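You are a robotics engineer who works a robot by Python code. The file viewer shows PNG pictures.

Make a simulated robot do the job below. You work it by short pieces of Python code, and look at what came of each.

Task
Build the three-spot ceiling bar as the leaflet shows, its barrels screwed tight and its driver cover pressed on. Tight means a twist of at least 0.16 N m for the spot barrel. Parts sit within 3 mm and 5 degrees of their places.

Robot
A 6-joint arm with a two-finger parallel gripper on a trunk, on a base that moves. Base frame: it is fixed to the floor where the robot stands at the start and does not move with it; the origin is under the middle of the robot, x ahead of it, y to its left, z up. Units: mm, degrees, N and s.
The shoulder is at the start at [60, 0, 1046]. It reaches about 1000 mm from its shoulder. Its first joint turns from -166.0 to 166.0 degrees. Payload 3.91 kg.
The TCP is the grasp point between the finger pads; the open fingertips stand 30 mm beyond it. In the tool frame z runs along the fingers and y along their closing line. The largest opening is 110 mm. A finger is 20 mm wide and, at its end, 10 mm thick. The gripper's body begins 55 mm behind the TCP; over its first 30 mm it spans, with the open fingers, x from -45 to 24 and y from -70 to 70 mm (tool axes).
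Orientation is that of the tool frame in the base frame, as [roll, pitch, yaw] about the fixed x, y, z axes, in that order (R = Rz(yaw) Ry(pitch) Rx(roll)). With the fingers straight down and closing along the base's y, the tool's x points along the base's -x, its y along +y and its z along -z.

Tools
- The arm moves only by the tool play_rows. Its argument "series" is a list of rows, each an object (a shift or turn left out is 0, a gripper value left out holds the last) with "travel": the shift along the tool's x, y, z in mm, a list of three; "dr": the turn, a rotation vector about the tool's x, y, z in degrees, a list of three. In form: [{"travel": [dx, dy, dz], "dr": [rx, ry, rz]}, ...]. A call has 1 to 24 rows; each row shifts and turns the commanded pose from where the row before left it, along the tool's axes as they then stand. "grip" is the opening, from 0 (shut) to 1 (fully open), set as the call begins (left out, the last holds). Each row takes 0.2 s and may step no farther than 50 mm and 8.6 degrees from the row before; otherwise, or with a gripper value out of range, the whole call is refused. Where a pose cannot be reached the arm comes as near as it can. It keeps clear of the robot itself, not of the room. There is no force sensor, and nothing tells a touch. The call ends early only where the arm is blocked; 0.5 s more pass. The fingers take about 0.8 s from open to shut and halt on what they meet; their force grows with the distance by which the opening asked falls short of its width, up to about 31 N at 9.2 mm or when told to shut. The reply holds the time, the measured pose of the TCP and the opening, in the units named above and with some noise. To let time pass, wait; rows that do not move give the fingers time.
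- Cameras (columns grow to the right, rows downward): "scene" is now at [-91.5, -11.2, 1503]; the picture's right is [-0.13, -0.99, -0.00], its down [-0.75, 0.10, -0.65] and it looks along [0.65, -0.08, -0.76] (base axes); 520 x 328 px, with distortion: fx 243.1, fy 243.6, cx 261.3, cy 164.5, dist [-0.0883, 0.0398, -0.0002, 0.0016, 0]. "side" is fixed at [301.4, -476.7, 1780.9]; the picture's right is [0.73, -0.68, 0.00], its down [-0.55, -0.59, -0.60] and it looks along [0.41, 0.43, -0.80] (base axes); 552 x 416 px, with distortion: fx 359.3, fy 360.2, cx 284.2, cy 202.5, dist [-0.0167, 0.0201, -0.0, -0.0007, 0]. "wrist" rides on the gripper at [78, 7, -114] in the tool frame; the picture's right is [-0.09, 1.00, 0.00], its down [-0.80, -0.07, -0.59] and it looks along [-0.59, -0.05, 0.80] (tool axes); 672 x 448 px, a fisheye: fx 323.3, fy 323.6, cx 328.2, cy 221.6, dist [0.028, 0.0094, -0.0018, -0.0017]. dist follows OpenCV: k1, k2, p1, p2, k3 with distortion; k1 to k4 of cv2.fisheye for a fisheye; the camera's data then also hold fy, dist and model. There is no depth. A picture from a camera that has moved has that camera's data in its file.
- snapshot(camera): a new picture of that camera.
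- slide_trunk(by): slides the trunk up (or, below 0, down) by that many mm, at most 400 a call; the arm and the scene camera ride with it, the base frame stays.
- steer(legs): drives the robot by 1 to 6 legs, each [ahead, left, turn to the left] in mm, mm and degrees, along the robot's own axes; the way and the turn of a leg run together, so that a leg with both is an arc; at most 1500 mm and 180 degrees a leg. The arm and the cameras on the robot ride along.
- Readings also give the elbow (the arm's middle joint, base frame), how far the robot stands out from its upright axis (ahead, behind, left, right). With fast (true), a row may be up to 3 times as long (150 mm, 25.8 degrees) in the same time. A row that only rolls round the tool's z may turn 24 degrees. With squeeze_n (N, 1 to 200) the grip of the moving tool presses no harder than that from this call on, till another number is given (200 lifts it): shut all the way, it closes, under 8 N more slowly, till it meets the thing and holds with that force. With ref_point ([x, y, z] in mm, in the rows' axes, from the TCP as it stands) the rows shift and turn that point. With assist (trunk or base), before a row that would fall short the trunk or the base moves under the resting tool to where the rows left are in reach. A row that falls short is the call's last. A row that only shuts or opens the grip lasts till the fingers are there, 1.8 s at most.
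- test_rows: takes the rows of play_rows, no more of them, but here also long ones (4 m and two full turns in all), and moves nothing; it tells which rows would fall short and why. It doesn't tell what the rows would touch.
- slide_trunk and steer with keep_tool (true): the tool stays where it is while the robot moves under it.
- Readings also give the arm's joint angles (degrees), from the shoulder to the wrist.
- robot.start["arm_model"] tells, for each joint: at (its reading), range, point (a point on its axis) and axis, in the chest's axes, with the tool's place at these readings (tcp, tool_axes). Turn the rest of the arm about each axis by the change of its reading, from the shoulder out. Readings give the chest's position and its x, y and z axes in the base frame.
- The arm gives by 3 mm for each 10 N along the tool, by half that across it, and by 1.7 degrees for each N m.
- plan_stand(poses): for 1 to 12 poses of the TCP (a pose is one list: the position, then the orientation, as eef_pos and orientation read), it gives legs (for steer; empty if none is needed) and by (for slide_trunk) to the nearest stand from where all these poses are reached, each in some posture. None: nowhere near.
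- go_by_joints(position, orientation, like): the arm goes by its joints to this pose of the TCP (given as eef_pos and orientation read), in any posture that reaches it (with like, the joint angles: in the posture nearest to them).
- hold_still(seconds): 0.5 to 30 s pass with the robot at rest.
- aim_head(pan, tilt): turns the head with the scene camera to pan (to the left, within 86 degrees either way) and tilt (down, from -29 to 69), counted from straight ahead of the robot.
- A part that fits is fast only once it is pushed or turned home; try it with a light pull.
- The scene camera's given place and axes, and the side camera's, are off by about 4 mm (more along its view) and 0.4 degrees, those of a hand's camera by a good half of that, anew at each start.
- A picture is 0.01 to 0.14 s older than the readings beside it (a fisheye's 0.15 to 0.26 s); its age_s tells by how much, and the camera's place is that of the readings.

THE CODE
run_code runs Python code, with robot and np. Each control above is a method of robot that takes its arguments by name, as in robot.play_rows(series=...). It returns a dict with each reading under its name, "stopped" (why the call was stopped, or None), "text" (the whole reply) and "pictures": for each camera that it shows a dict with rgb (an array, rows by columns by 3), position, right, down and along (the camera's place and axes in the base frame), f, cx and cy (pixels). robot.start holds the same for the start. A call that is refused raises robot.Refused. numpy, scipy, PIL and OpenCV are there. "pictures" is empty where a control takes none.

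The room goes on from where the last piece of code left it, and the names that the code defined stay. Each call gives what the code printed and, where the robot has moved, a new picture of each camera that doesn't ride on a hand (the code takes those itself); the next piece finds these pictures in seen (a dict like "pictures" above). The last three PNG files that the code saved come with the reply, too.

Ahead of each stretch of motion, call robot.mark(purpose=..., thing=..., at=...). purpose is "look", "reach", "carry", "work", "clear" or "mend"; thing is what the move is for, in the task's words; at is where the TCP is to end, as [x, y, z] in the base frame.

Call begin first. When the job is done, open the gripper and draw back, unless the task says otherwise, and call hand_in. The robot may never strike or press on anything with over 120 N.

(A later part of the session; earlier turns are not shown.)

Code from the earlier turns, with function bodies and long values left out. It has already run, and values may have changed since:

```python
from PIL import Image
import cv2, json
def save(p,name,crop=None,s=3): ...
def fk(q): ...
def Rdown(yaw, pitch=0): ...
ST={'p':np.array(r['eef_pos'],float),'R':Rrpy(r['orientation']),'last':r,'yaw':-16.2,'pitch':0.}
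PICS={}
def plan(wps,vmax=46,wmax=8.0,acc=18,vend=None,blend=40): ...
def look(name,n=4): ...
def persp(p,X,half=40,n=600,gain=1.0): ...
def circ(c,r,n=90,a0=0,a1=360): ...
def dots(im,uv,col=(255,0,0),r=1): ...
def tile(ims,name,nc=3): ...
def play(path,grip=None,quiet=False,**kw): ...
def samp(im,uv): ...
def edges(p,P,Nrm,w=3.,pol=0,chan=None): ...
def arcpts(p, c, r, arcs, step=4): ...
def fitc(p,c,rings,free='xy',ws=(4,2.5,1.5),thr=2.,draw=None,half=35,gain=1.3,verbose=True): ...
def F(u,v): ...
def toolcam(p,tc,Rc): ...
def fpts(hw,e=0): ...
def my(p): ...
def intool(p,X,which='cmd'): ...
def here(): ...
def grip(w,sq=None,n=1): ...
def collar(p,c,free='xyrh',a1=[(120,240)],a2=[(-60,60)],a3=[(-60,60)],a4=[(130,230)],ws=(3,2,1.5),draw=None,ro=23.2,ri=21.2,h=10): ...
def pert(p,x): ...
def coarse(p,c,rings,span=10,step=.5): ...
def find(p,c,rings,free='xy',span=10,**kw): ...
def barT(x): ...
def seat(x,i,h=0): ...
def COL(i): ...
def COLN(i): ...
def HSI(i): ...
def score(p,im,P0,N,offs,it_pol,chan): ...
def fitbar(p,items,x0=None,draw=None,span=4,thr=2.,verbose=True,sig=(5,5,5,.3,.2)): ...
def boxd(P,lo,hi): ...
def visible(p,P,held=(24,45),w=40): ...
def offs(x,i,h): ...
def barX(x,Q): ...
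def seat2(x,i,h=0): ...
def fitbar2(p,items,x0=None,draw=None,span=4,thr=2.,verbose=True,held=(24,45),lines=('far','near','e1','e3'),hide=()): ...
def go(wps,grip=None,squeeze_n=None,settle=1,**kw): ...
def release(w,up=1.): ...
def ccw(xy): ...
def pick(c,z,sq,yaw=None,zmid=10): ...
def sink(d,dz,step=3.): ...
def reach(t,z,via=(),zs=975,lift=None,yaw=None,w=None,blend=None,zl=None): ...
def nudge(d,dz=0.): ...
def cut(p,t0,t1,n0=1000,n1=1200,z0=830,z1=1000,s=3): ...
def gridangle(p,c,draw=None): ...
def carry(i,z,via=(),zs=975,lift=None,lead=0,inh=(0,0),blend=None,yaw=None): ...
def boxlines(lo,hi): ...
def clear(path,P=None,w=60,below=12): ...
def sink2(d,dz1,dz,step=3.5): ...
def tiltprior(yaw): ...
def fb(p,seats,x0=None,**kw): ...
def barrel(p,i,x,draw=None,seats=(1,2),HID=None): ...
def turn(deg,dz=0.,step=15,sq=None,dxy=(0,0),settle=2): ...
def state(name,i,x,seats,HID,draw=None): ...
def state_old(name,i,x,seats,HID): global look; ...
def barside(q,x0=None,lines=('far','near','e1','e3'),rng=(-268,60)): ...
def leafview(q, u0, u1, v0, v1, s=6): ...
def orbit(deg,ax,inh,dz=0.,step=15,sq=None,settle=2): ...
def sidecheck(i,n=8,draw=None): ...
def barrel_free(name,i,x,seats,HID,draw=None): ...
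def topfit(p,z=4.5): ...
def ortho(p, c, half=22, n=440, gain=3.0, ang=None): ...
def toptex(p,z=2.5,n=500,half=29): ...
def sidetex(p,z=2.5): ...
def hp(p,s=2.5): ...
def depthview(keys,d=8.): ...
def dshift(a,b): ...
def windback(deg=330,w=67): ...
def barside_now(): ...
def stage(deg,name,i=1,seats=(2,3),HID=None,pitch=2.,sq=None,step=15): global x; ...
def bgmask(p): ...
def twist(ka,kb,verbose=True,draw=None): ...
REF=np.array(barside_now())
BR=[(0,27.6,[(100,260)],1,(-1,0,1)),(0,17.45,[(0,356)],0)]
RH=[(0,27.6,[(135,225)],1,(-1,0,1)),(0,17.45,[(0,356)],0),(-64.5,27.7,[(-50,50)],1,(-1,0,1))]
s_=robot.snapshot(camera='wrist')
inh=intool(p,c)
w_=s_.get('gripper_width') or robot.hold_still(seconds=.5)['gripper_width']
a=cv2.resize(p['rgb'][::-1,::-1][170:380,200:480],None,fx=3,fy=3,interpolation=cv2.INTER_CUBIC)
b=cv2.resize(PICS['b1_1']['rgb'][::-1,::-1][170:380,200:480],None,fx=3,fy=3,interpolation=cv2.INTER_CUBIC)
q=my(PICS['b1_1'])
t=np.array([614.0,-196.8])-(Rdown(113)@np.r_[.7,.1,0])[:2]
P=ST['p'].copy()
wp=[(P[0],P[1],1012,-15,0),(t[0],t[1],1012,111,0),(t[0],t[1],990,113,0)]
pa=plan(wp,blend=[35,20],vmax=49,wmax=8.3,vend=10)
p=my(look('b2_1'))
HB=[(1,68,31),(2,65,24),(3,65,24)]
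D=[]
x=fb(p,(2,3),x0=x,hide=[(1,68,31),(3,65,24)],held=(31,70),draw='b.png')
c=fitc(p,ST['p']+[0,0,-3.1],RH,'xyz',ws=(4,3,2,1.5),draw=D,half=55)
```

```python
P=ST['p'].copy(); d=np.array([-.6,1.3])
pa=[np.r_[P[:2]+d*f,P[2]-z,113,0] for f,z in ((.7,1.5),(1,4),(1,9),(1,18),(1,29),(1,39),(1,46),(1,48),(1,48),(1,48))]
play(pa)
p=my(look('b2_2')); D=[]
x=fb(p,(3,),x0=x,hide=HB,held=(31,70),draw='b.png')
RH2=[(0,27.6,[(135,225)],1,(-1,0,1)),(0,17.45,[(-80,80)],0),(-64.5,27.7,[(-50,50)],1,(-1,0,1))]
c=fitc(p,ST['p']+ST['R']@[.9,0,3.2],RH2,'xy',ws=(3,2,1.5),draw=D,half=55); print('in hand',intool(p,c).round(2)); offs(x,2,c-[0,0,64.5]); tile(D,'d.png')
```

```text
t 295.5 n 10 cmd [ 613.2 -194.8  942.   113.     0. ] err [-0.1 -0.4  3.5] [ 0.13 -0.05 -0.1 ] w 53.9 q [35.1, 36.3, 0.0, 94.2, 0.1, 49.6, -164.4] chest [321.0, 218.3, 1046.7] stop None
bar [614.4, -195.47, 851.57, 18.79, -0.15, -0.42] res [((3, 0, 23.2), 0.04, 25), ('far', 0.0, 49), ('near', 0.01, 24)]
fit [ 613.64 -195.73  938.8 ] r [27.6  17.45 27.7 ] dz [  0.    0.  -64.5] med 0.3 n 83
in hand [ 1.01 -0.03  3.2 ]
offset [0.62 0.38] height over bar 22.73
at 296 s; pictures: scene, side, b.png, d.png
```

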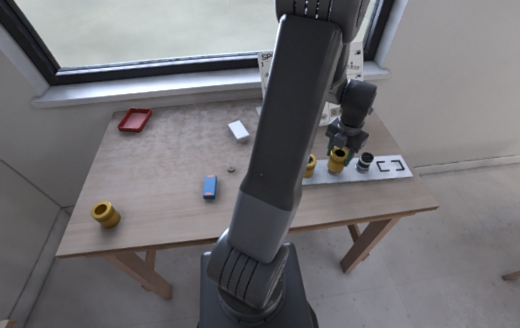

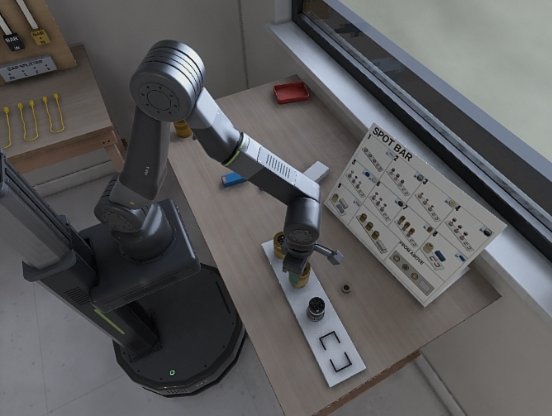

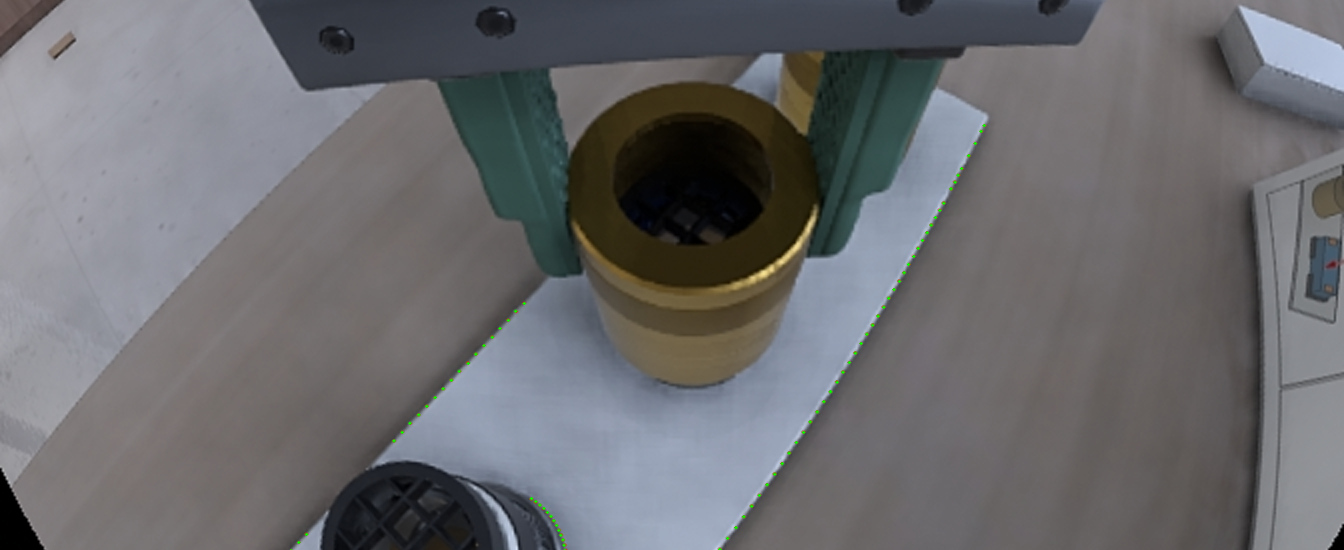

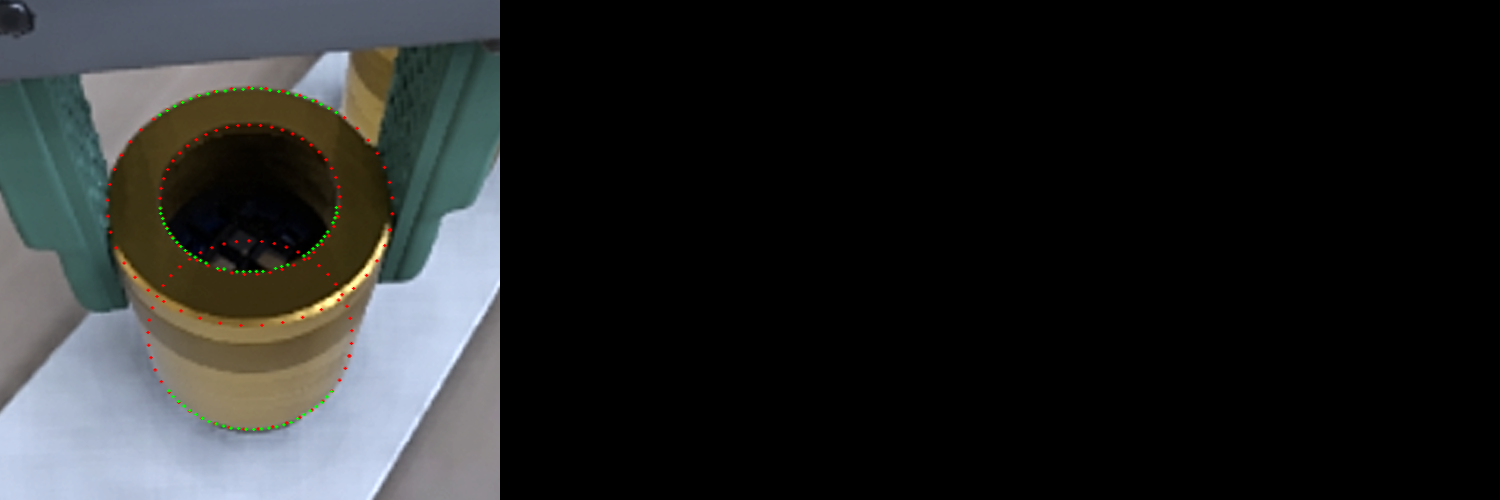

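```python
P=ST['p'].copy(); d=np.array([.5,.2])
pa=[np.r_[P[:2]+d*f,P[2]-z,113,0] for f,z in ((.6,3),(1,7.5),(1,11.5),(1,14.5),(1,16.2),(1,16.8),(1,16.8),(1,16.8))]
play(pa)
p=my(look('b2_3')); D=[]
x=fb(p,(3,),x0=x,hide=HB,held=(31,70),draw='b.png')
c=fitc(p,ST['p']+ST['R']@[.9,0,3.2],RH2,'xy',ws=(3,2,1.5),draw=D,half=55); print('in hand',intool(p,c).round(2)); offs(x,2,c-[0,0,64.5])
Image.fromarray(np.hstack(depthview([('b1_4',4.5),('b2_3',3.2)]))).save('d.png')
```

```text
t 297.2 n 8 cmd [ 613.7 -194.6  925.2  113.     0. ] err [-0.   1.8  5.4] [ 0.09  0.04 -0.1 ] w 53.9 q [34.9, 37.8, 0.0, 94.7, 0.0, 47.6, -164.2] chest [320.5, 218.8, 1046.8] stop None
bar [614.56, -195.88, 848.38, 18.75, -0.15, -0.36] res [((3, 0, 23.2), 0.0, 24), ('far', 0.0, 46), ('near', 0.01, 22)]
fit [ 613.81 -195.43  922.  ] r [27.6  17.45 27.7 ] dz [  0.    0.  -64.5] med 0.58 n 89
in hand [0.79 0.23 3.2 ]
offset [ 0.7 -0.4] height over bar 9.12
b1_4 [-2.19  0.19  4.5 ] to camera (right,up) [0.69 0.73]
b2_3 [0.71 0.22 3.2 ] to camera (right,up) [0.82 0.58]
at 297 s; pictures: scene, side, b.png, d.png
```

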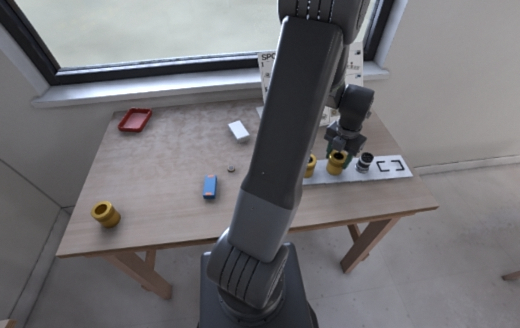

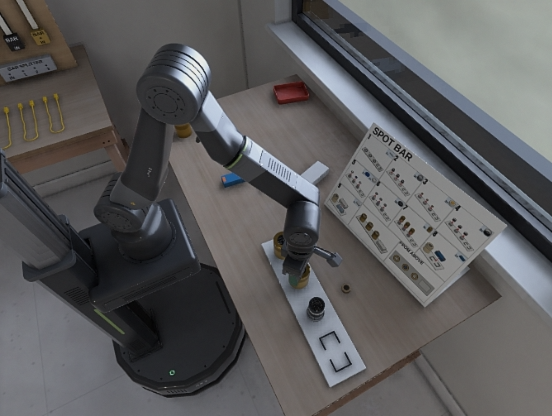

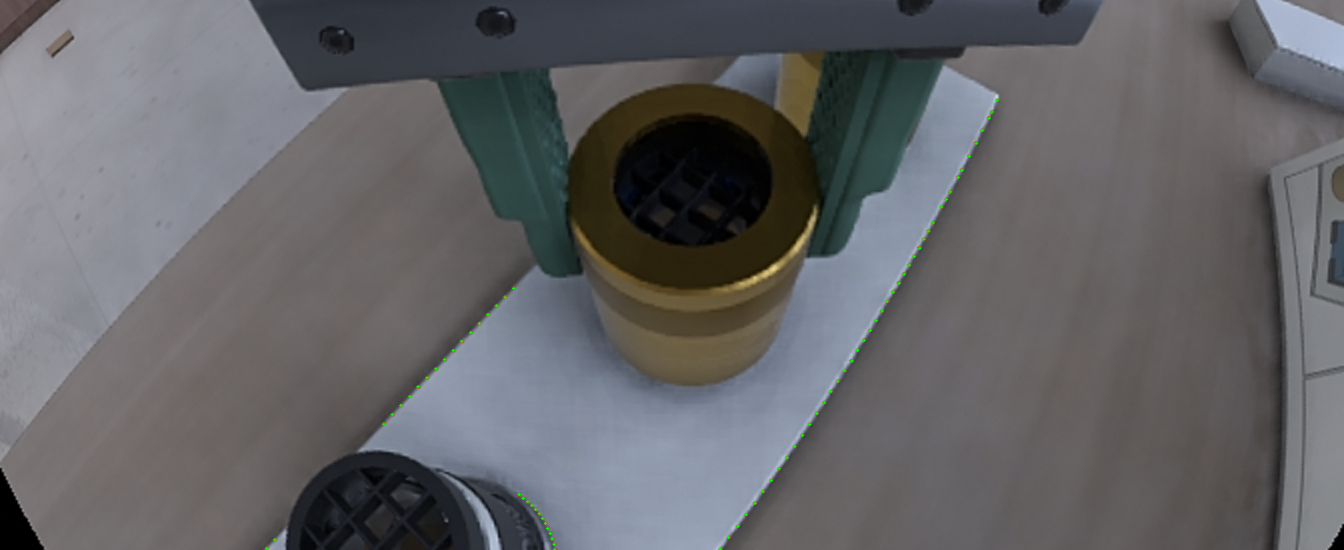

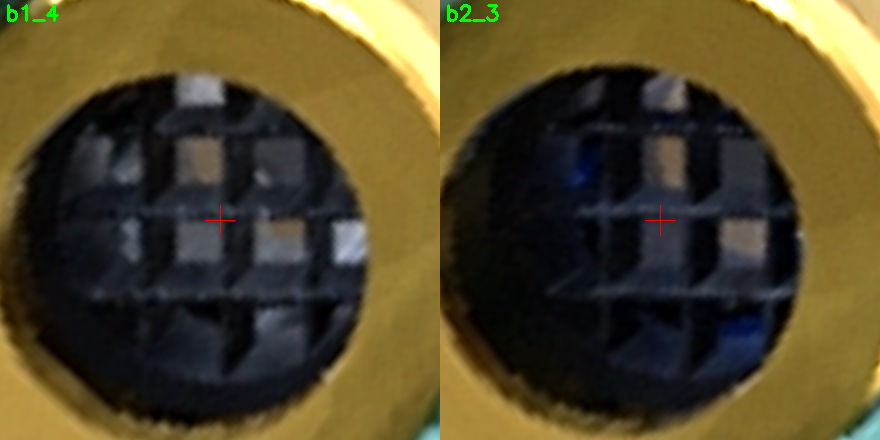

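```python
robot.mark(purpose='work',thing='spot barrel 2',at=[614,-195.5,920])
INH=np.array([.85,.1]); AX=(ST['p']+ST['R']@np.r_[INH,0])[:2]+[.4,-.3]
HB=[(1,68,31),(2,75,31),(3,65,24)]
orbit(330,AX,INH,dz=-.8,step=17,sq=10)
b=barside_now(); print('side',(np.array(b)-REF).round(2))
p=my(look('b2_4')); D=[]
x=fb(p,(3,),x0=x,hide=HB,held=(31,70),draw='b.png')
c=fitc(p,ST['p']+ST['R']@[.9,0,3.2],RH2,'xy',ws=(3,2,1.5),draw=D,half=55); print('in hand',intool(p,c).round(2)); offs(x,2,c-[0,0,64.5])
Image.fromarray(np.hstack(depthview([('b2_3',3.2),('b2_4',3.2)]))).save('d.png')
```

```text
t 301.9 n 23 cmd [ 613.7 -195.1  924.4 -217.     0. ] err [0.2 0.8 4.6] [0.06 0.08 0.4 ] w 53.9 q [35.0, 38.0, 0.0, 94.8, -0.1, 47.2, 165.5] chest [321.5, 218.9, 1045.5] stop None
side [0.12 0.09 0.04]
bar [614.95, -196.12, 850.46, 19.59, 0.28, -0.53] res [((3, 0, 23.2), 0.37, 25), ('far', -0.02, 66), ('near', 0.02, 28), ('e1', 0.02, 8)]
fit [ 614.26 -195.81  921.2 ] r [27.6  17.45 27.7 ] dz [  0.    0.  -64.5] med 0.46 n 89
in hand [0.81 0.22 3.2 ]
offset [ 0.63 -0.32] height over bar 6.24
b2_3 [0.71 0.22 3.2 ] to camera (right,up) [0.82 0.58]
b2_4 [0.72 0.2  3.2 ] to camera (right,up) [0.42 0.91]
at 302 s; pictures: scene, side, b.png, d.png
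```

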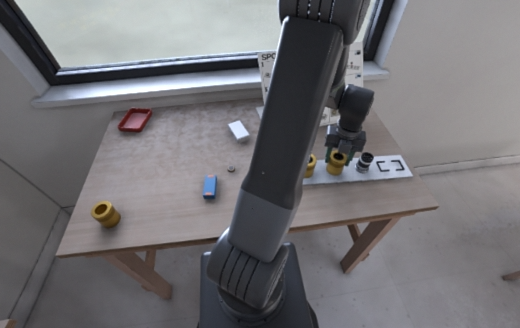

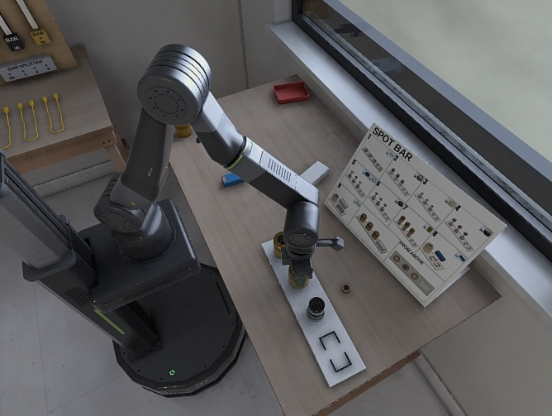

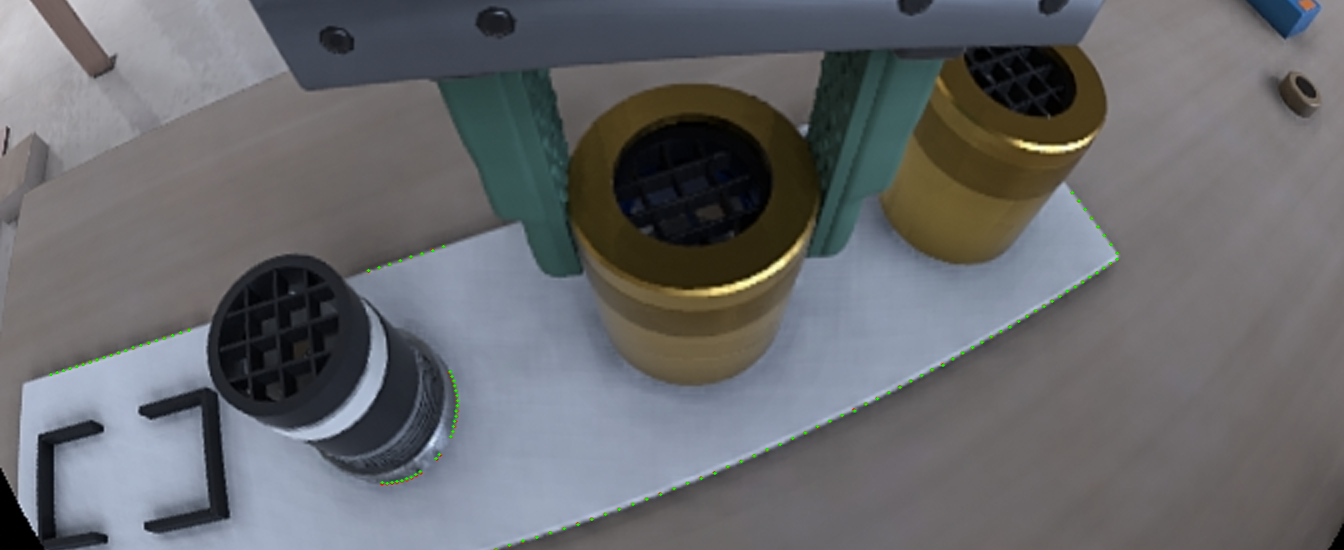

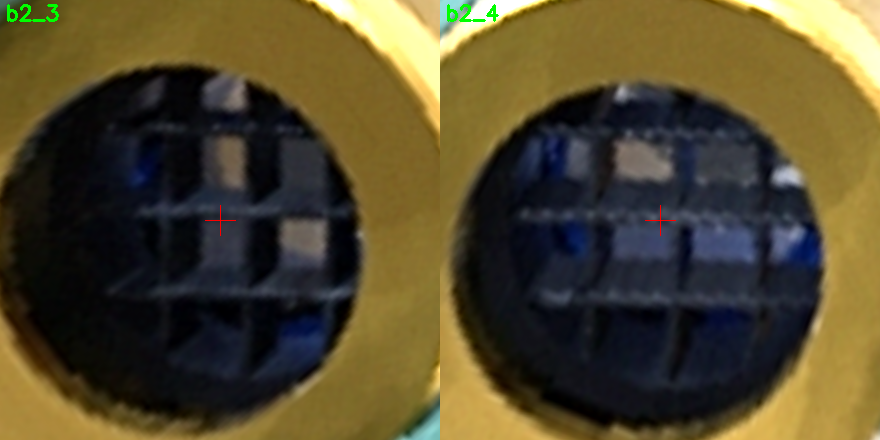

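```python
def windback2(to=None,deg=330,w=67):
    P=ST['p'].copy(); y0=ST['yaw']; n=int(np.ceil(deg/23.5)); ww=np.r_[.5,np.ones(n-1),.5]; s=np.cumsum(ww)/ww.sum()
    d=np.zeros(3) if to is None else np.r_[np.array(to)-P[:2],0]
    pa=[np.r_[P,y0,0]]+[np.r_[P+d*f,y0+deg*f,0] for f in s]
    return play(pa,grip=w,**({} if to is None else {'fast':True}))
def chk(name,seats,i,HID):
    global x
    d=np.array(barside_now())-REF; p=my(look(name))
    x=fb(p,seats,x0=x,hide=HID,held=(31,70),verbose=False); c=topfit(p,1.5)
    print('   ',name,'wrist bar',x.round(2),'axis in tool',intool(p,seat2(x,i,55)).round(2),'top in tool',intool(p,c).round(2),'side d',d.round(2))
    assert abs(d[2])<1,'bar turned'
    return p
print(seat2(x,2,55),AX)
AX=np.array([614.4,-195.9]); INH=np.zeros(2)
windback2(AX); grip(0,5)
chk('b2_5',(3,),2,HB); dshift(('b2_3',3.2),('b2_5',1.5))
orbit(330,AX,INH,dz=-1.8,step=17)
chk('b2_6',(3,),2,HB); dshift(('b2_4',3.2),('b2_6',1.5)); twist('b2_4','b2_6')
Image.fromarray(np.hstack(depthview([('b2_3',3.2),('b2_5',1.5),('b2_4',3.2),('b2_6',1.5)]))).save('d.png')
```

```text
[ 614.38126121 -196.20395789  905.45231083] [ 614.35860967 -195.73807573]
t 306.2 n 17 cmd [ 614.4 -195.9  924.4  113.     0. ] err [0.3 0.4 2.8] [0.09 0.04 0.5 ] w 67.0 q [35.0, 38.2, 0.0, 94.7, 0.0, 47.2, -164.7] chest [321.9, 218.5, 1045.5] stop None
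t 307.9 n 1 cmd [ 614.4 -195.9  924.4  113.     0. ] err [0.  0.4 2.6] [ 0.26 -0.11  0.1 ] w 54.1 q [35.1, 38.3, 0.0, 94.6, 0.1, 47.2, -164.4] chest [321.8, 218.5, 1045.5] stop None
    b2_5 wrist bar [ 614.13 -196.85  858.65   18.85   -0.17   -7.69] axis in tool [-4.26  5.99 11.25] top in tool [ 0.2  -0.13  1.5 ] side d [0.1  0.1  0.03]
b2_3 -> b2_5 corr 0.8 shift [-1.4 -1.7] sunk 3.26 across 0.59
t 312.6 n 23 cmd [ 614.4 -195.9  922.6 -217.     0. ] err [-0.6  0.8  1.9] [0.12 0.16 0.2 ] w 54.1 q [35.0, 38.5, 0.0, 94.7, -0.1, 46.9, 165.7] chest [321.5, 218.6, 1045.6] stop None
    b2_6 wrist bar [ 614.41 -196.01  852.17   19.29    0.23   -0.62] axis in tool [-0.43  0.47 15.44] top in tool [ 0.2  -0.09  1.5 ] side d [0.12 0.11 0.03]
b2_4 -> b2_6 corr 0.78 shift [-0.5 -2.2] sunk 3.39 across 0.47
b2_4 -> b2_6 extra lag deg -0.295 shift [-1.19  0.55] scale 0.0091 rms 0.007 of 0.0512
b2_3 [0.71 0.22 3.2 ] to camera (right,up) [0.82 0.58]
b2_5 [ 0.2  -0.13  1.5 ] to camera (right,up) [0.82 0.57]
b2_4 [0.72 0.2  3.2 ] to camera (right,up) [0.42 0.91]
b2_6 [ 0.2  -0.09  1.5 ] to camera (right,up) [0.42 0.91]
at 313 s; pictures: scene, side, d.png
```

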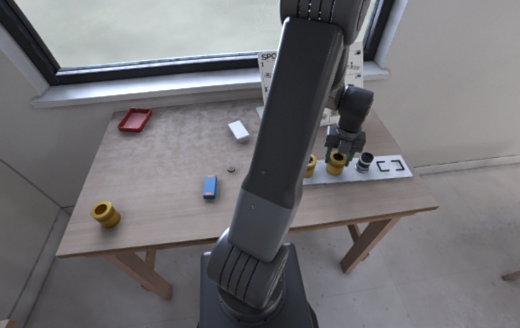

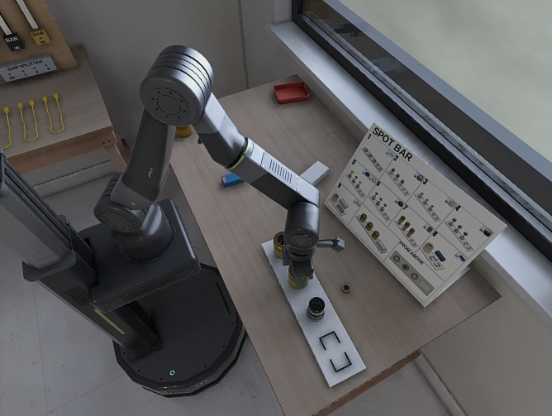

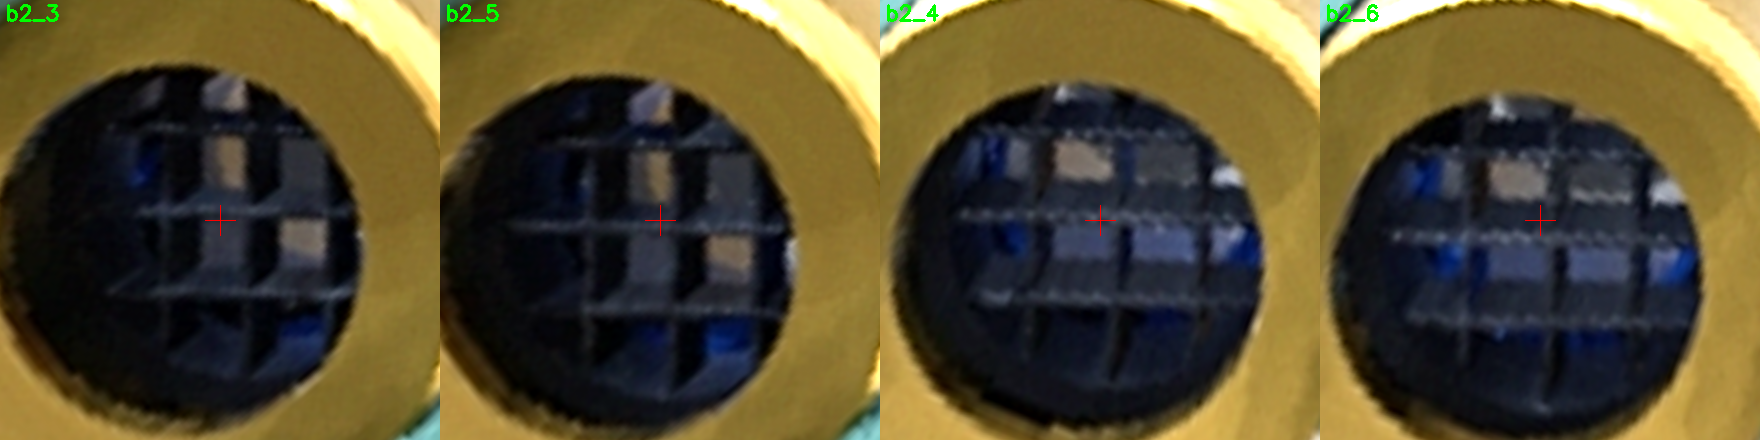

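```python
def chk(name,seats,i,HID):
    global x
    d=np.array(barside_now())-REF; p=my(look(name))
    try:
        x1=fb(p,seats,x0=x,hide=HID,held=(31,70),verbose=False)
        if abs(x1[2]-x[2])<4 and np.abs(x1[4:6]).max()<2: x=x1
        print('   ',name,'wrist bar',x1.round(2),'axis in tool',intool(p,seat2(x1,i,55)).round(2),end=' ')
    except Exception as e: print('fit failed',e)
    c=topfit(p,1.5); print('top in tool',intool(p,c).round(2),'side d',d.round(2))
    assert abs(d[2])<1,'bar turned'
    return p
windback2(); grip(0,5)
chk('b2_7',(3,),2,HB); dshift(('b2_5',1.5),('b2_7',1.5))
orbit(150,AX,INH,dz=-.8,step=17)
chk('b2_8',(3,),2,HB)
Image.fromarray(np.hstack(depthview([('b2_5',1.5),('b2_7',1.5),('b2_8',1.5)]))).save('d.png')
```

```text
t 316.8 n 17 cmd [ 614.4 -195.9  922.6  113.     0. ] err [ 1.1 -0.7  2.4] [-0.03  0.32  0.2 ] w 67.1 q [34.9, 38.5, 0.0, 94.7, -0.2, 46.9, -164.2] chest [321.9, 218.4, 1045.5] stop None
t 318.9 n 1 cmd [ 614.4 -195.9  922.6  113.     0. ] err [-0.7 -0.1  2.5] [0.09 0.04 0.2 ] w 53.8 q [35.0, 38.5, 0.0, 94.7, 0.1, 47.0, -164.5] chest [321.5, 218.6, 1045.6] stop None
    b2_7 wrist bar [ 614.52 -195.88  851.13   19.     -0.09   -0.43] axis in tool [-0.31  0.13 16.47] top in tool [-0.64  0.24  1.5 ] side d [0.17 0.1  0.04]
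b2_5 -> b2_7 corr 0.86 shift [-0.3  0.1] sunk 0.28 across -0.26
t 321.4 n 12 cmd [ 614.4 -195.9  921.8  -37.     0. ] err [0.1 0.9 3.6] [-0.14 -0.02 -0.  ] w 53.8 q [34.9, 38.4, 0.0, 95.0, -0.1, 46.3, -14.0] chest [321.4, 218.2, 1045.6] stop None
    b2_8 wrist bar [ 613.78 -196.79  852.63   19.06    0.1     0.67] axis in tool [-0.68 -0.98 14.18] top in tool [-0.6   0.22  1.5 ] side d [0.12 0.12 0.03]
b2_5 [ 0.2  -0.13  1.5 ] to camera (right,up) [0.82 0.57]
b2_7 [-0.64  0.24  1.5 ] to camera (right,up) [0.81 0.58]
b2_8 [-0.6   0.22  1.5 ] to camera (right,up) [-0.42 -0.91]
at 321 s; pictures: scene, side, d.png
```

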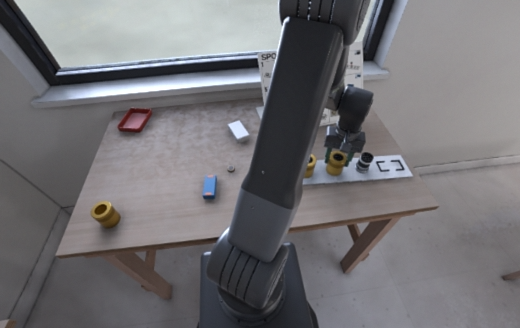

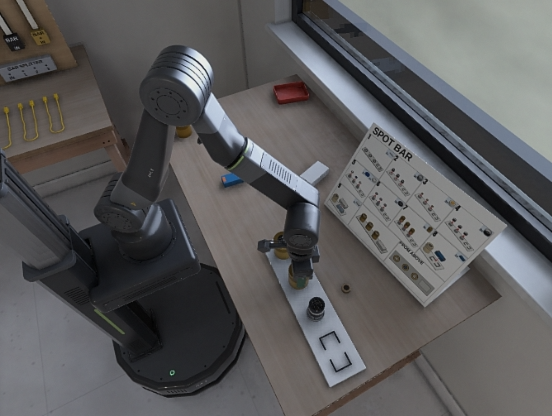

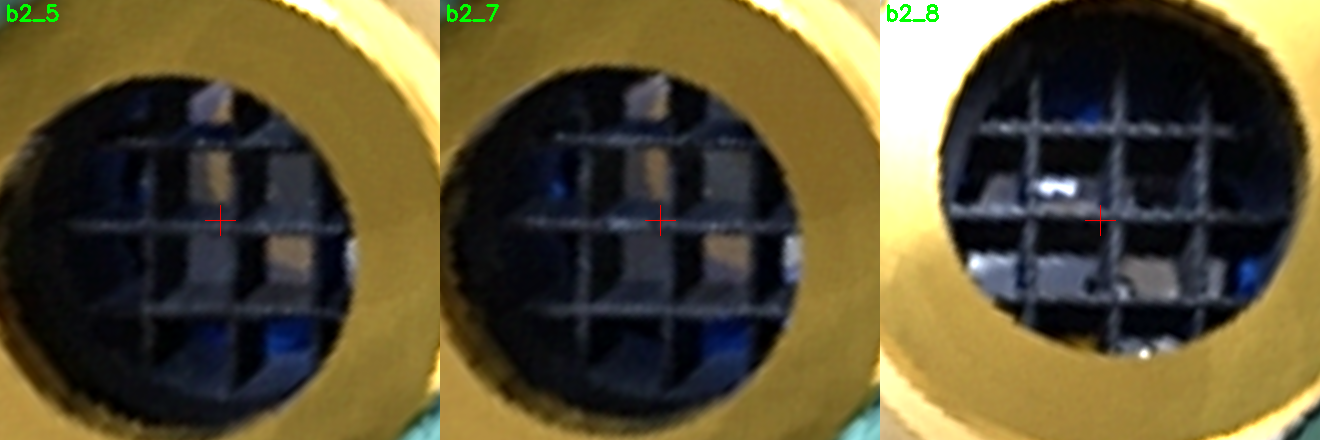

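```python
orbit(180,AX,INH,dz=-1.,step=17)
chk('b2_9',(3,),2,HB); twist('b2_6','b2_9')
windback2(); grip(0,5)
chk('b2_10',(3,),2,HB); dshift(('b2_7',1.5),('b2_10',1.5))
orbit(150,AX,INH,dz=-.8,step=17)
chk('b2_11',(3,),2,HB); twist('b2_8','b2_11'); dshift(('b2_8',1.5),('b2_11',1.5))
Image.fromarray(np.hstack(depthview([('b2_7',1.5),('b2_10',1.5),('b2_8',1.5),('b2_11',1.5)]))).save('d.png')
```

```text
t 324.3 n 14 cmd [ 614.4 -195.9  920.8 -217.     0. ] err [-0.9  0.5  2. ] [-0.06 -0.08 -0.2 ] w 53.8 q [35.0, 38.6, 0.0, 94.9, 0.0, 46.4, 166.0] chest [321.6, 218.5, 1045.5] stop None
    b2_9 wrist bar [ 614.36 -195.92  852.12   19.33    0.23   -0.49] axis in tool [-0.4   0.39 13.68] top in tool [-0.55  0.27  1.5 ] side d [0.16 0.14 0.03]
b2_6 -> b2_9 extra lag deg 0.052 shift [-0.07 -0.  ] scale -0.0006 rms 0.0051 of 0.0498
t 328.6 n 17 cmd [ 614.4 -195.9  920.8  113.     0. ] err [1.1 1.2 1.6] [ 0.26 -0.11  0.3 ] w 67.2 q [35.0, 38.7, 0.0, 94.7, 0.4, 46.6, -164.7] chest [321.9, 218.5, 1045.5] stop None
t 330.4 n 1 cmd [ 614.4 -195.9  920.8  113.     0. ] err [-0.3  1.5  1.4] [0.28 0.12 0.4 ] w 54.4 q [34.9, 38.8, 0.0, 94.8, 0.0, 46.7, -164.5] chest [321.4, 218.3, 1045.5] stop None
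    b2_10 wrist bar [ 614.62 -195.9   852.13   19.14   -0.11   -0.41] axis in tool [-0.25  0.02 13.67] top in tool [-1.11  0.22  1.5 ] side d [0.18 0.11 0.04]
b2_7 -> b2_10 corr 0.87 shift [-1.3 -0.9] sunk 2.39 across -0.02
t 333.2 n 12 cmd [ 614.4 -195.9  920.   -37.     0. ] err [0.8 0.9 3.2] [0.12 0.16 0.1 ] w 54.4 q [34.9, 38.8, 0.0, 94.8, -0.1, 46.5, -14.2] chest [321.8, 218.4, 1045.5] stop None
    b2_11 wrist bar [ 613.59 -196.61  852.55   18.75   -0.06    0.6 ] axis in tool [-0.3  -0.82 12.45] top in tool [0.02 0.25 1.5 ] side d [0.16 0.21 0.05]
b2_8 -> b2_11 extra lag deg -0.354 shift [-0.33 -0.31] scale 0.0018 rms 0.0107 of 0.0698
b2_8 -> b2_11 corr 0.92 shift [0.6 1.1] sunk 1.92 across -0.09
b2_7 [-0.64  0.24  1.5 ] to camera (right,up) [0.81 0.58]
b2_10 [-1.11  0.22  1.5 ] to camera (right,up) [0.81 0.58]
b2_8 [-0.6   0.22  1.5 ] to camera (right,up) [-0.42 -0.91]
b2_11 [0.02 0.25 1.5 ] to camera (right,up) [-0.42 -0.91]
at 333 s; pictures: scene, side, d.png
```

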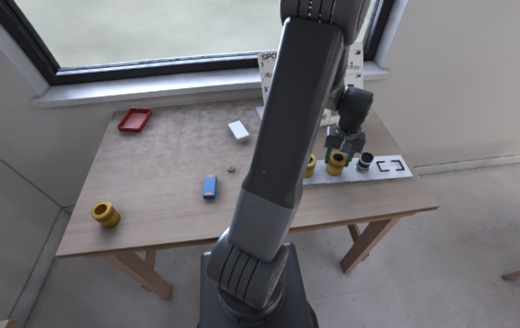

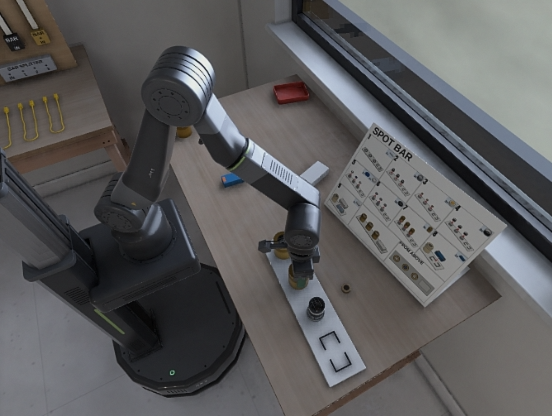

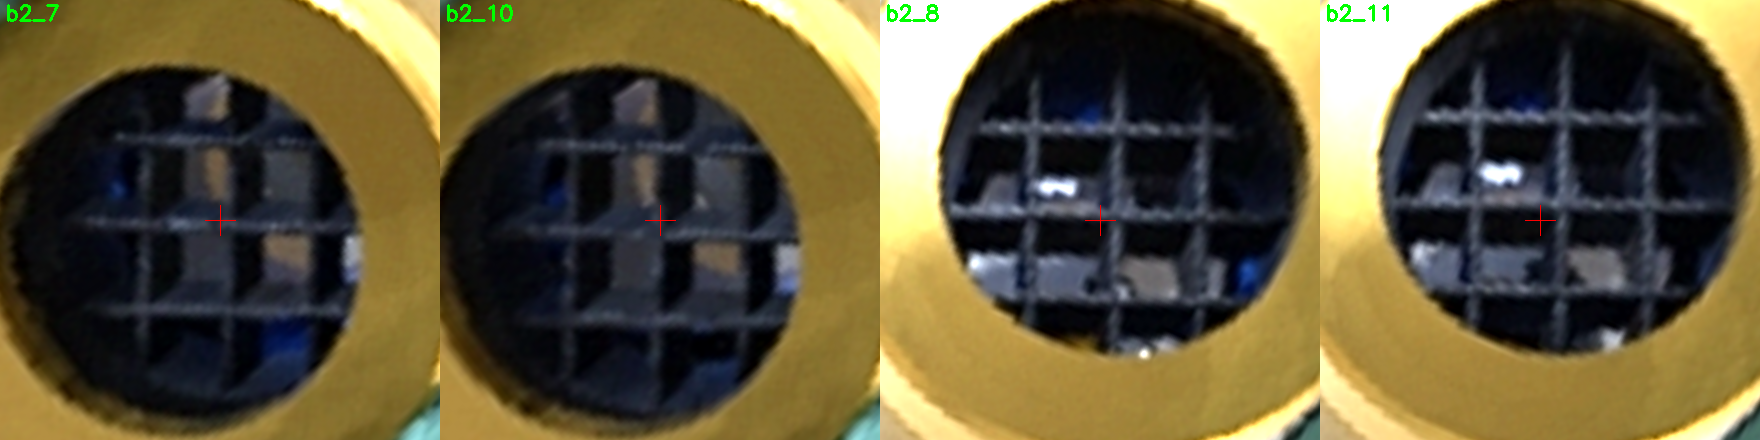

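```python
orbit(75,AX,INH,dz=-.3,step=15)
chk('b2_12',(3,),2,HB)
Image.fromarray(np.hstack(depthview([('b2_11',1.5),('b2_12',1.5)]))).save('d.png')
x=fb(my(PICS['b2_12']),(3,),x0=x,hide=HB,held=(31,70),draw='b.png')
```

```text
t 334.9 n 8 cmd [ 614.4 -195.9  919.7 -112.     0. ] err [-1.5  2.5  2.2] [ 0.09 -0.04  0.5 ] w 55.9 q [34.9, 38.7, 0.0, 94.9, 0.0, 46.3, 60.4] chest [321.6, 218.6, 1045.5] stop None
    b2_12 wrist bar [ 613.23 -198.96  851.16   19.54    0.31    0.32] axis in tool [-3.55  0.38 13.54] top in tool [-0.94  0.17  1.5 ] side d [0.29 0.52 0.09]
b2_11 [0.02 0.25 1.5 ] to camera (right,up) [-0.42 -0.91]
b2_12 [-0.94  0.17  1.5 ] to camera (right,up) [-0.99  0.17]
bar [613.22, -198.98, 851.14, 19.54, 0.32, 0.32] res [((3, 0, 23.2), -0.1, 7), ('far', 0.05, 20), ('near', 0.0, 20)]
at 335 s; pictures: scene, side, d.png, b.png
```

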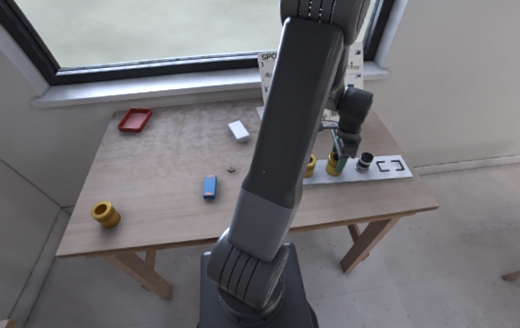

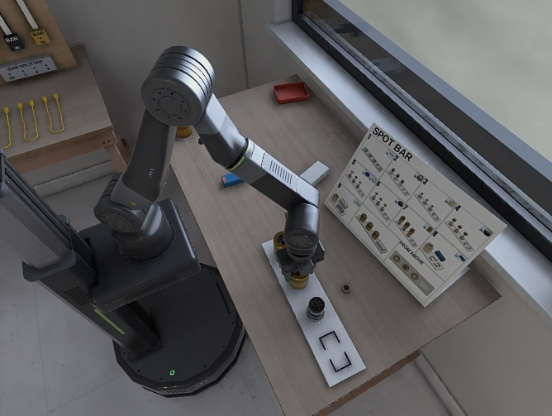

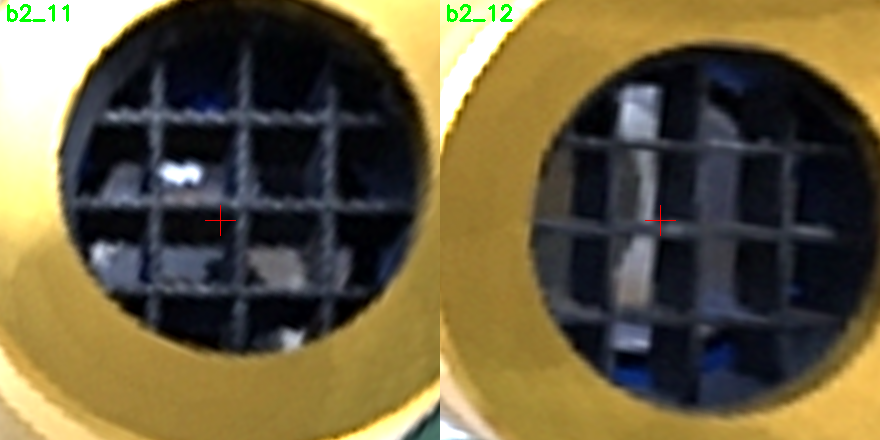

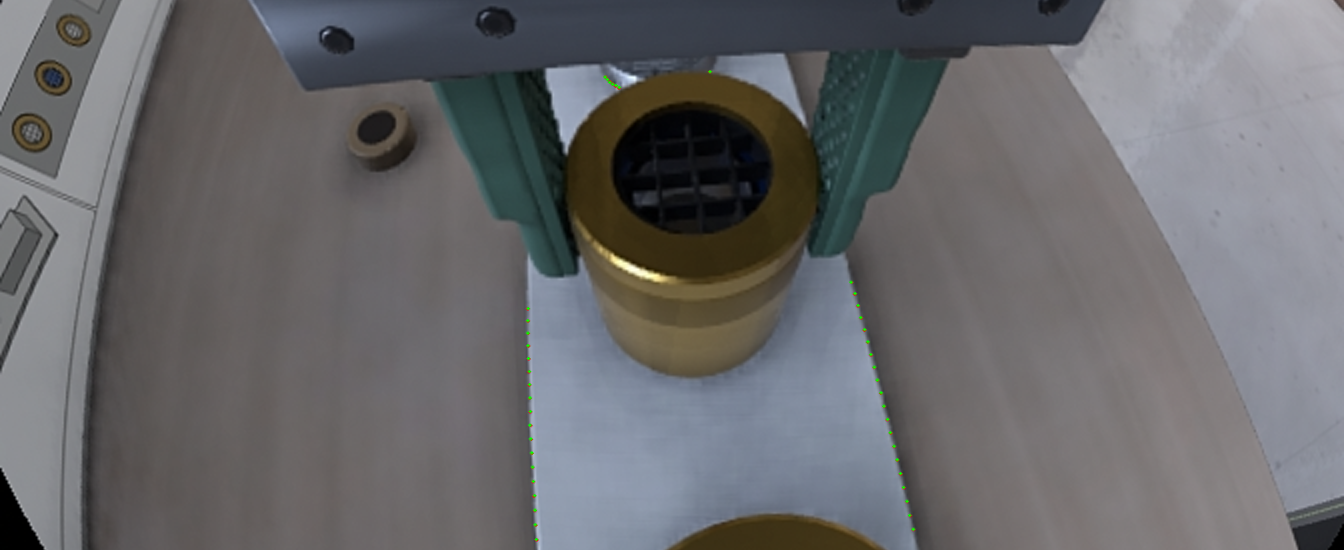

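```python
P=ST['p'].copy()
robot.mark(purpose='clear',thing='spot barrel 2',at=[P[0],P[1],985])
play([here()]*2,grip=74)
p=my(look('b2_13')); x1=fb(p,(3,),x0=x,hide=HB,held=(31,70)); tw=twist('b2_13','b2_12')
print('lag by bar fit',round(x[3]-x1[3],2))
REF=np.array(barside_now()); print(REF)
if max(tw,x[3]-x1[3])>.45:
    tA=np.array([721.8,522.])
    wp=[(P[0],P[1],990,-104,0),(tA[0],tA[1],990,-11,0),(tA[0],tA[1],950,-10,0)]
    pa=plan(wp,blend=[22,35],vmax=49,wmax=8.3); print(len(pa),clear(pa))
    robot.mark(purpose='reach',thing='spot barrel 3',at=[722,523,913.5])
    go(wp,blend=[22,35],settle=2)
    p=my(look('bA_1')); D=[]
    c=find(p,[722,522,909.5],BR,'xy')
    c2=fitc(p,c,BR+[(-64.5,27.7,[(-50,50)],1,(-1,0,1))],'xyz',ws=(3,2,1.5),draw=D,half=50); print(intool(p,c2).round(2))
    tile(D,'d.png'); save(p['rgb'][::-1,::-1],'w.png',s=2)
```

```text
t 335.9 n 2 cmd [ 614.4 -195.9  919.7 -112.     0. ] err [1.1 1.3 2. ] [ 0.19 -0.07  0.  ] w 73.8 q [34.9, 38.8, 0.0, 94.9, 0.0, 46.3, 60.9] chest [321.9, 218.5, 1045.5] stop None
bar [609.2, -208.03, 851.94, 18.77, 0.19, 0.3] res [((3, 0, 23.2), -0.03, 18), ('far', -0.01, 21), ('near', 0.06, 15)]
b2_13 -> b2_12 extra lag deg 0.806 shift [1.23 0.48] scale -0.0043 rms 0.0041 of 0.025
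lag by bar fit 0.77
[ 613.96 -196.61   18.55]
19 (np.float64(176.3), 'fing', array([ 614., -196.,  925.]))
t 341.0 n 21 cmd [721.8 522.  950.  -10.    0. ] err [-2.6  0.4  4.1] [ 0.1  -0.02  0.  ] w 73.8 q [-67.3, 35.9, 0.0, 92.8, -0.1, 51.3, 61.2] chest [321.8, 220.7, 1045.4] stop None
fit [720.63 524.56 909.5 ] r [27.6  17.45] dz [0. 0.] med 0.62 n 127
fit [722.17 524.23 906.86] r [27.6  17.45 27.7 ] dz [  0.    0.  -64.5] med 0.21 n 157
[ 0.03  2.26 43.14]
at 341 s; pictures: scene, side, d.png, w.png
```

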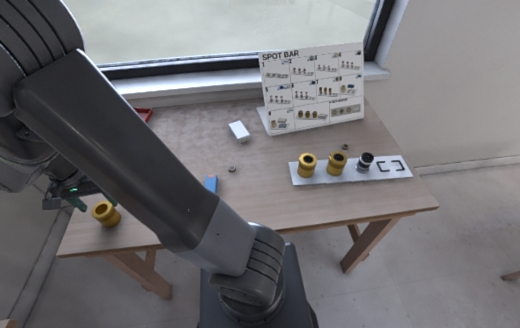

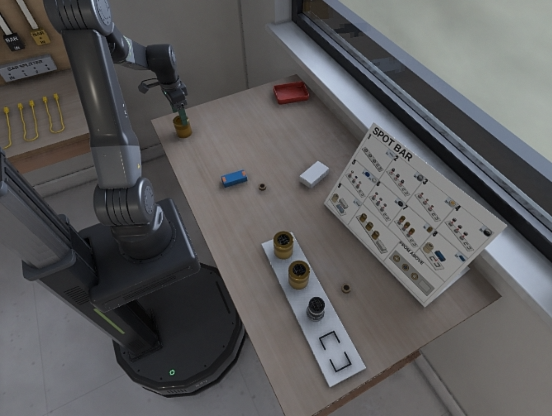

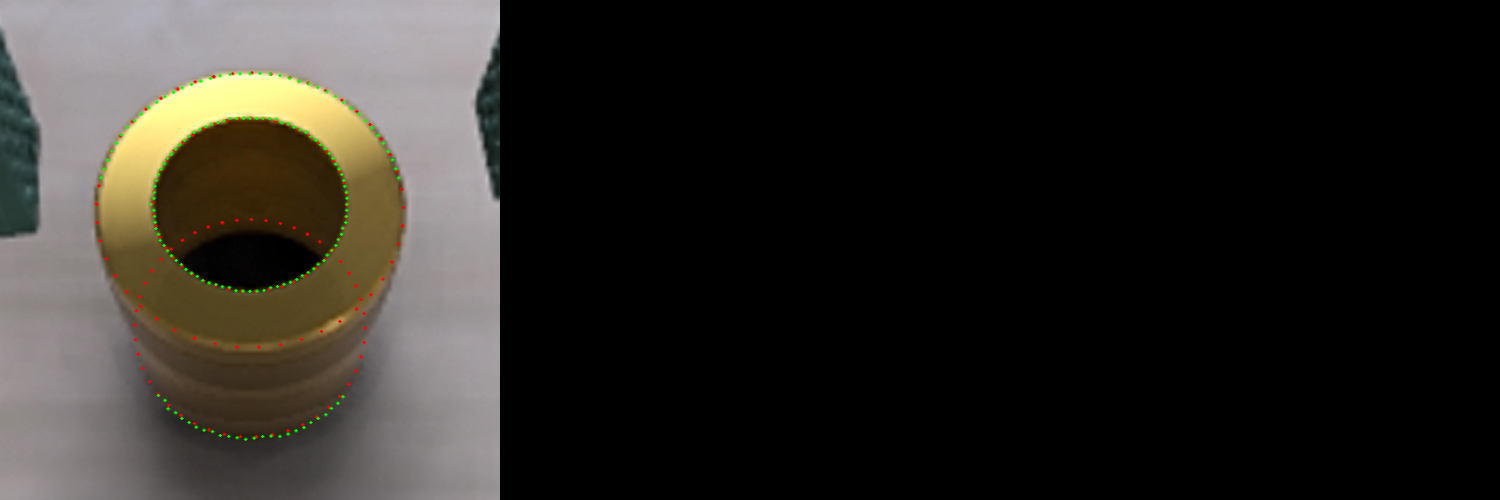

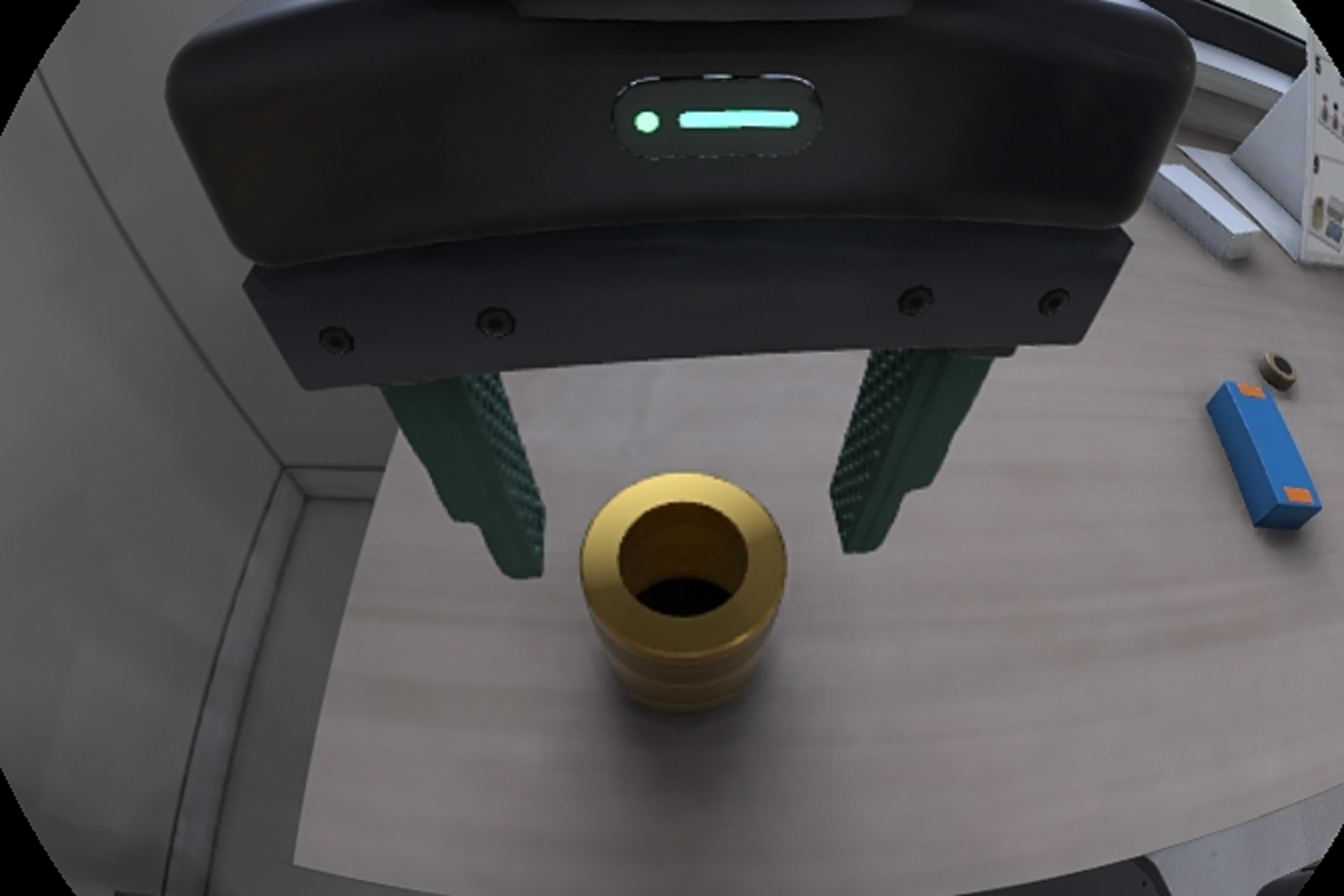

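```python
go([(721.9,524.8,923,-10,0),(721.9,524.8,911,-10,0)],vend=5,blend=8,settle=2)
p=my(look('bA_2')); D=[]
c=fitc(p,[722.2,524.2,907.5],[(0,27.6,[(110,250)],1,(-1,0,1)),(0,17.45,[(0,356)],0),(-64.5,27.7,[(-50,50)],1,(-1,0,1))],'xyz',ws=(4,3,2,1.5),draw=D,half=55); o=intool(p,c); print(o.round(2))
if np.abs(o[:2]).max()<1.5:
    grip(0,12); p=my(look('bA_3')); c=fitc(p,c,RH,'xyz',ws=(4,3,2,1.5),draw=D,half=55); inh=intool(p,c); print('in hand',inh.round(2))
tile(D,'d.png')
```

```text
t 342.3 n 6 cmd [721.9 524.8 911.  -10.    0. ] err [-0.4  0.8  2.9] [ 0.1  -0.02 -0.1 ] w 73.8 q [-67.5, 40.4, 0.0, 93.6, -0.1, 45.9, 61.4] chest [321.8, 220.8, 1045.4] stop None
fit [720.86 523.51 909.33] r [27.6  17.45 27.7 ] dz [  0.    0.  -64.5] med 0.21 n 152
[ 0.8  -1.45  1.67]
t 343.9 n 1 cmd [721.9 524.8 911.  -10.    0. ] err [-0.9  0.3  2.5] [ 0.06 -0.21 -0.2 ] w 55.6 q [-67.5, 40.4, 0.0, 93.8, 0.0, 45.5, 61.3] chest [321.9, 220.8, 1045.4] stop None
fit [721.6  525.05 910.12] r [27.6  17.45 27.7 ] dz [  0.    0.  -64.5] med 0.21 n 139
in hand [0.34 0.19 0.88]
at 344 s; pictures: scene, side, d.png
```

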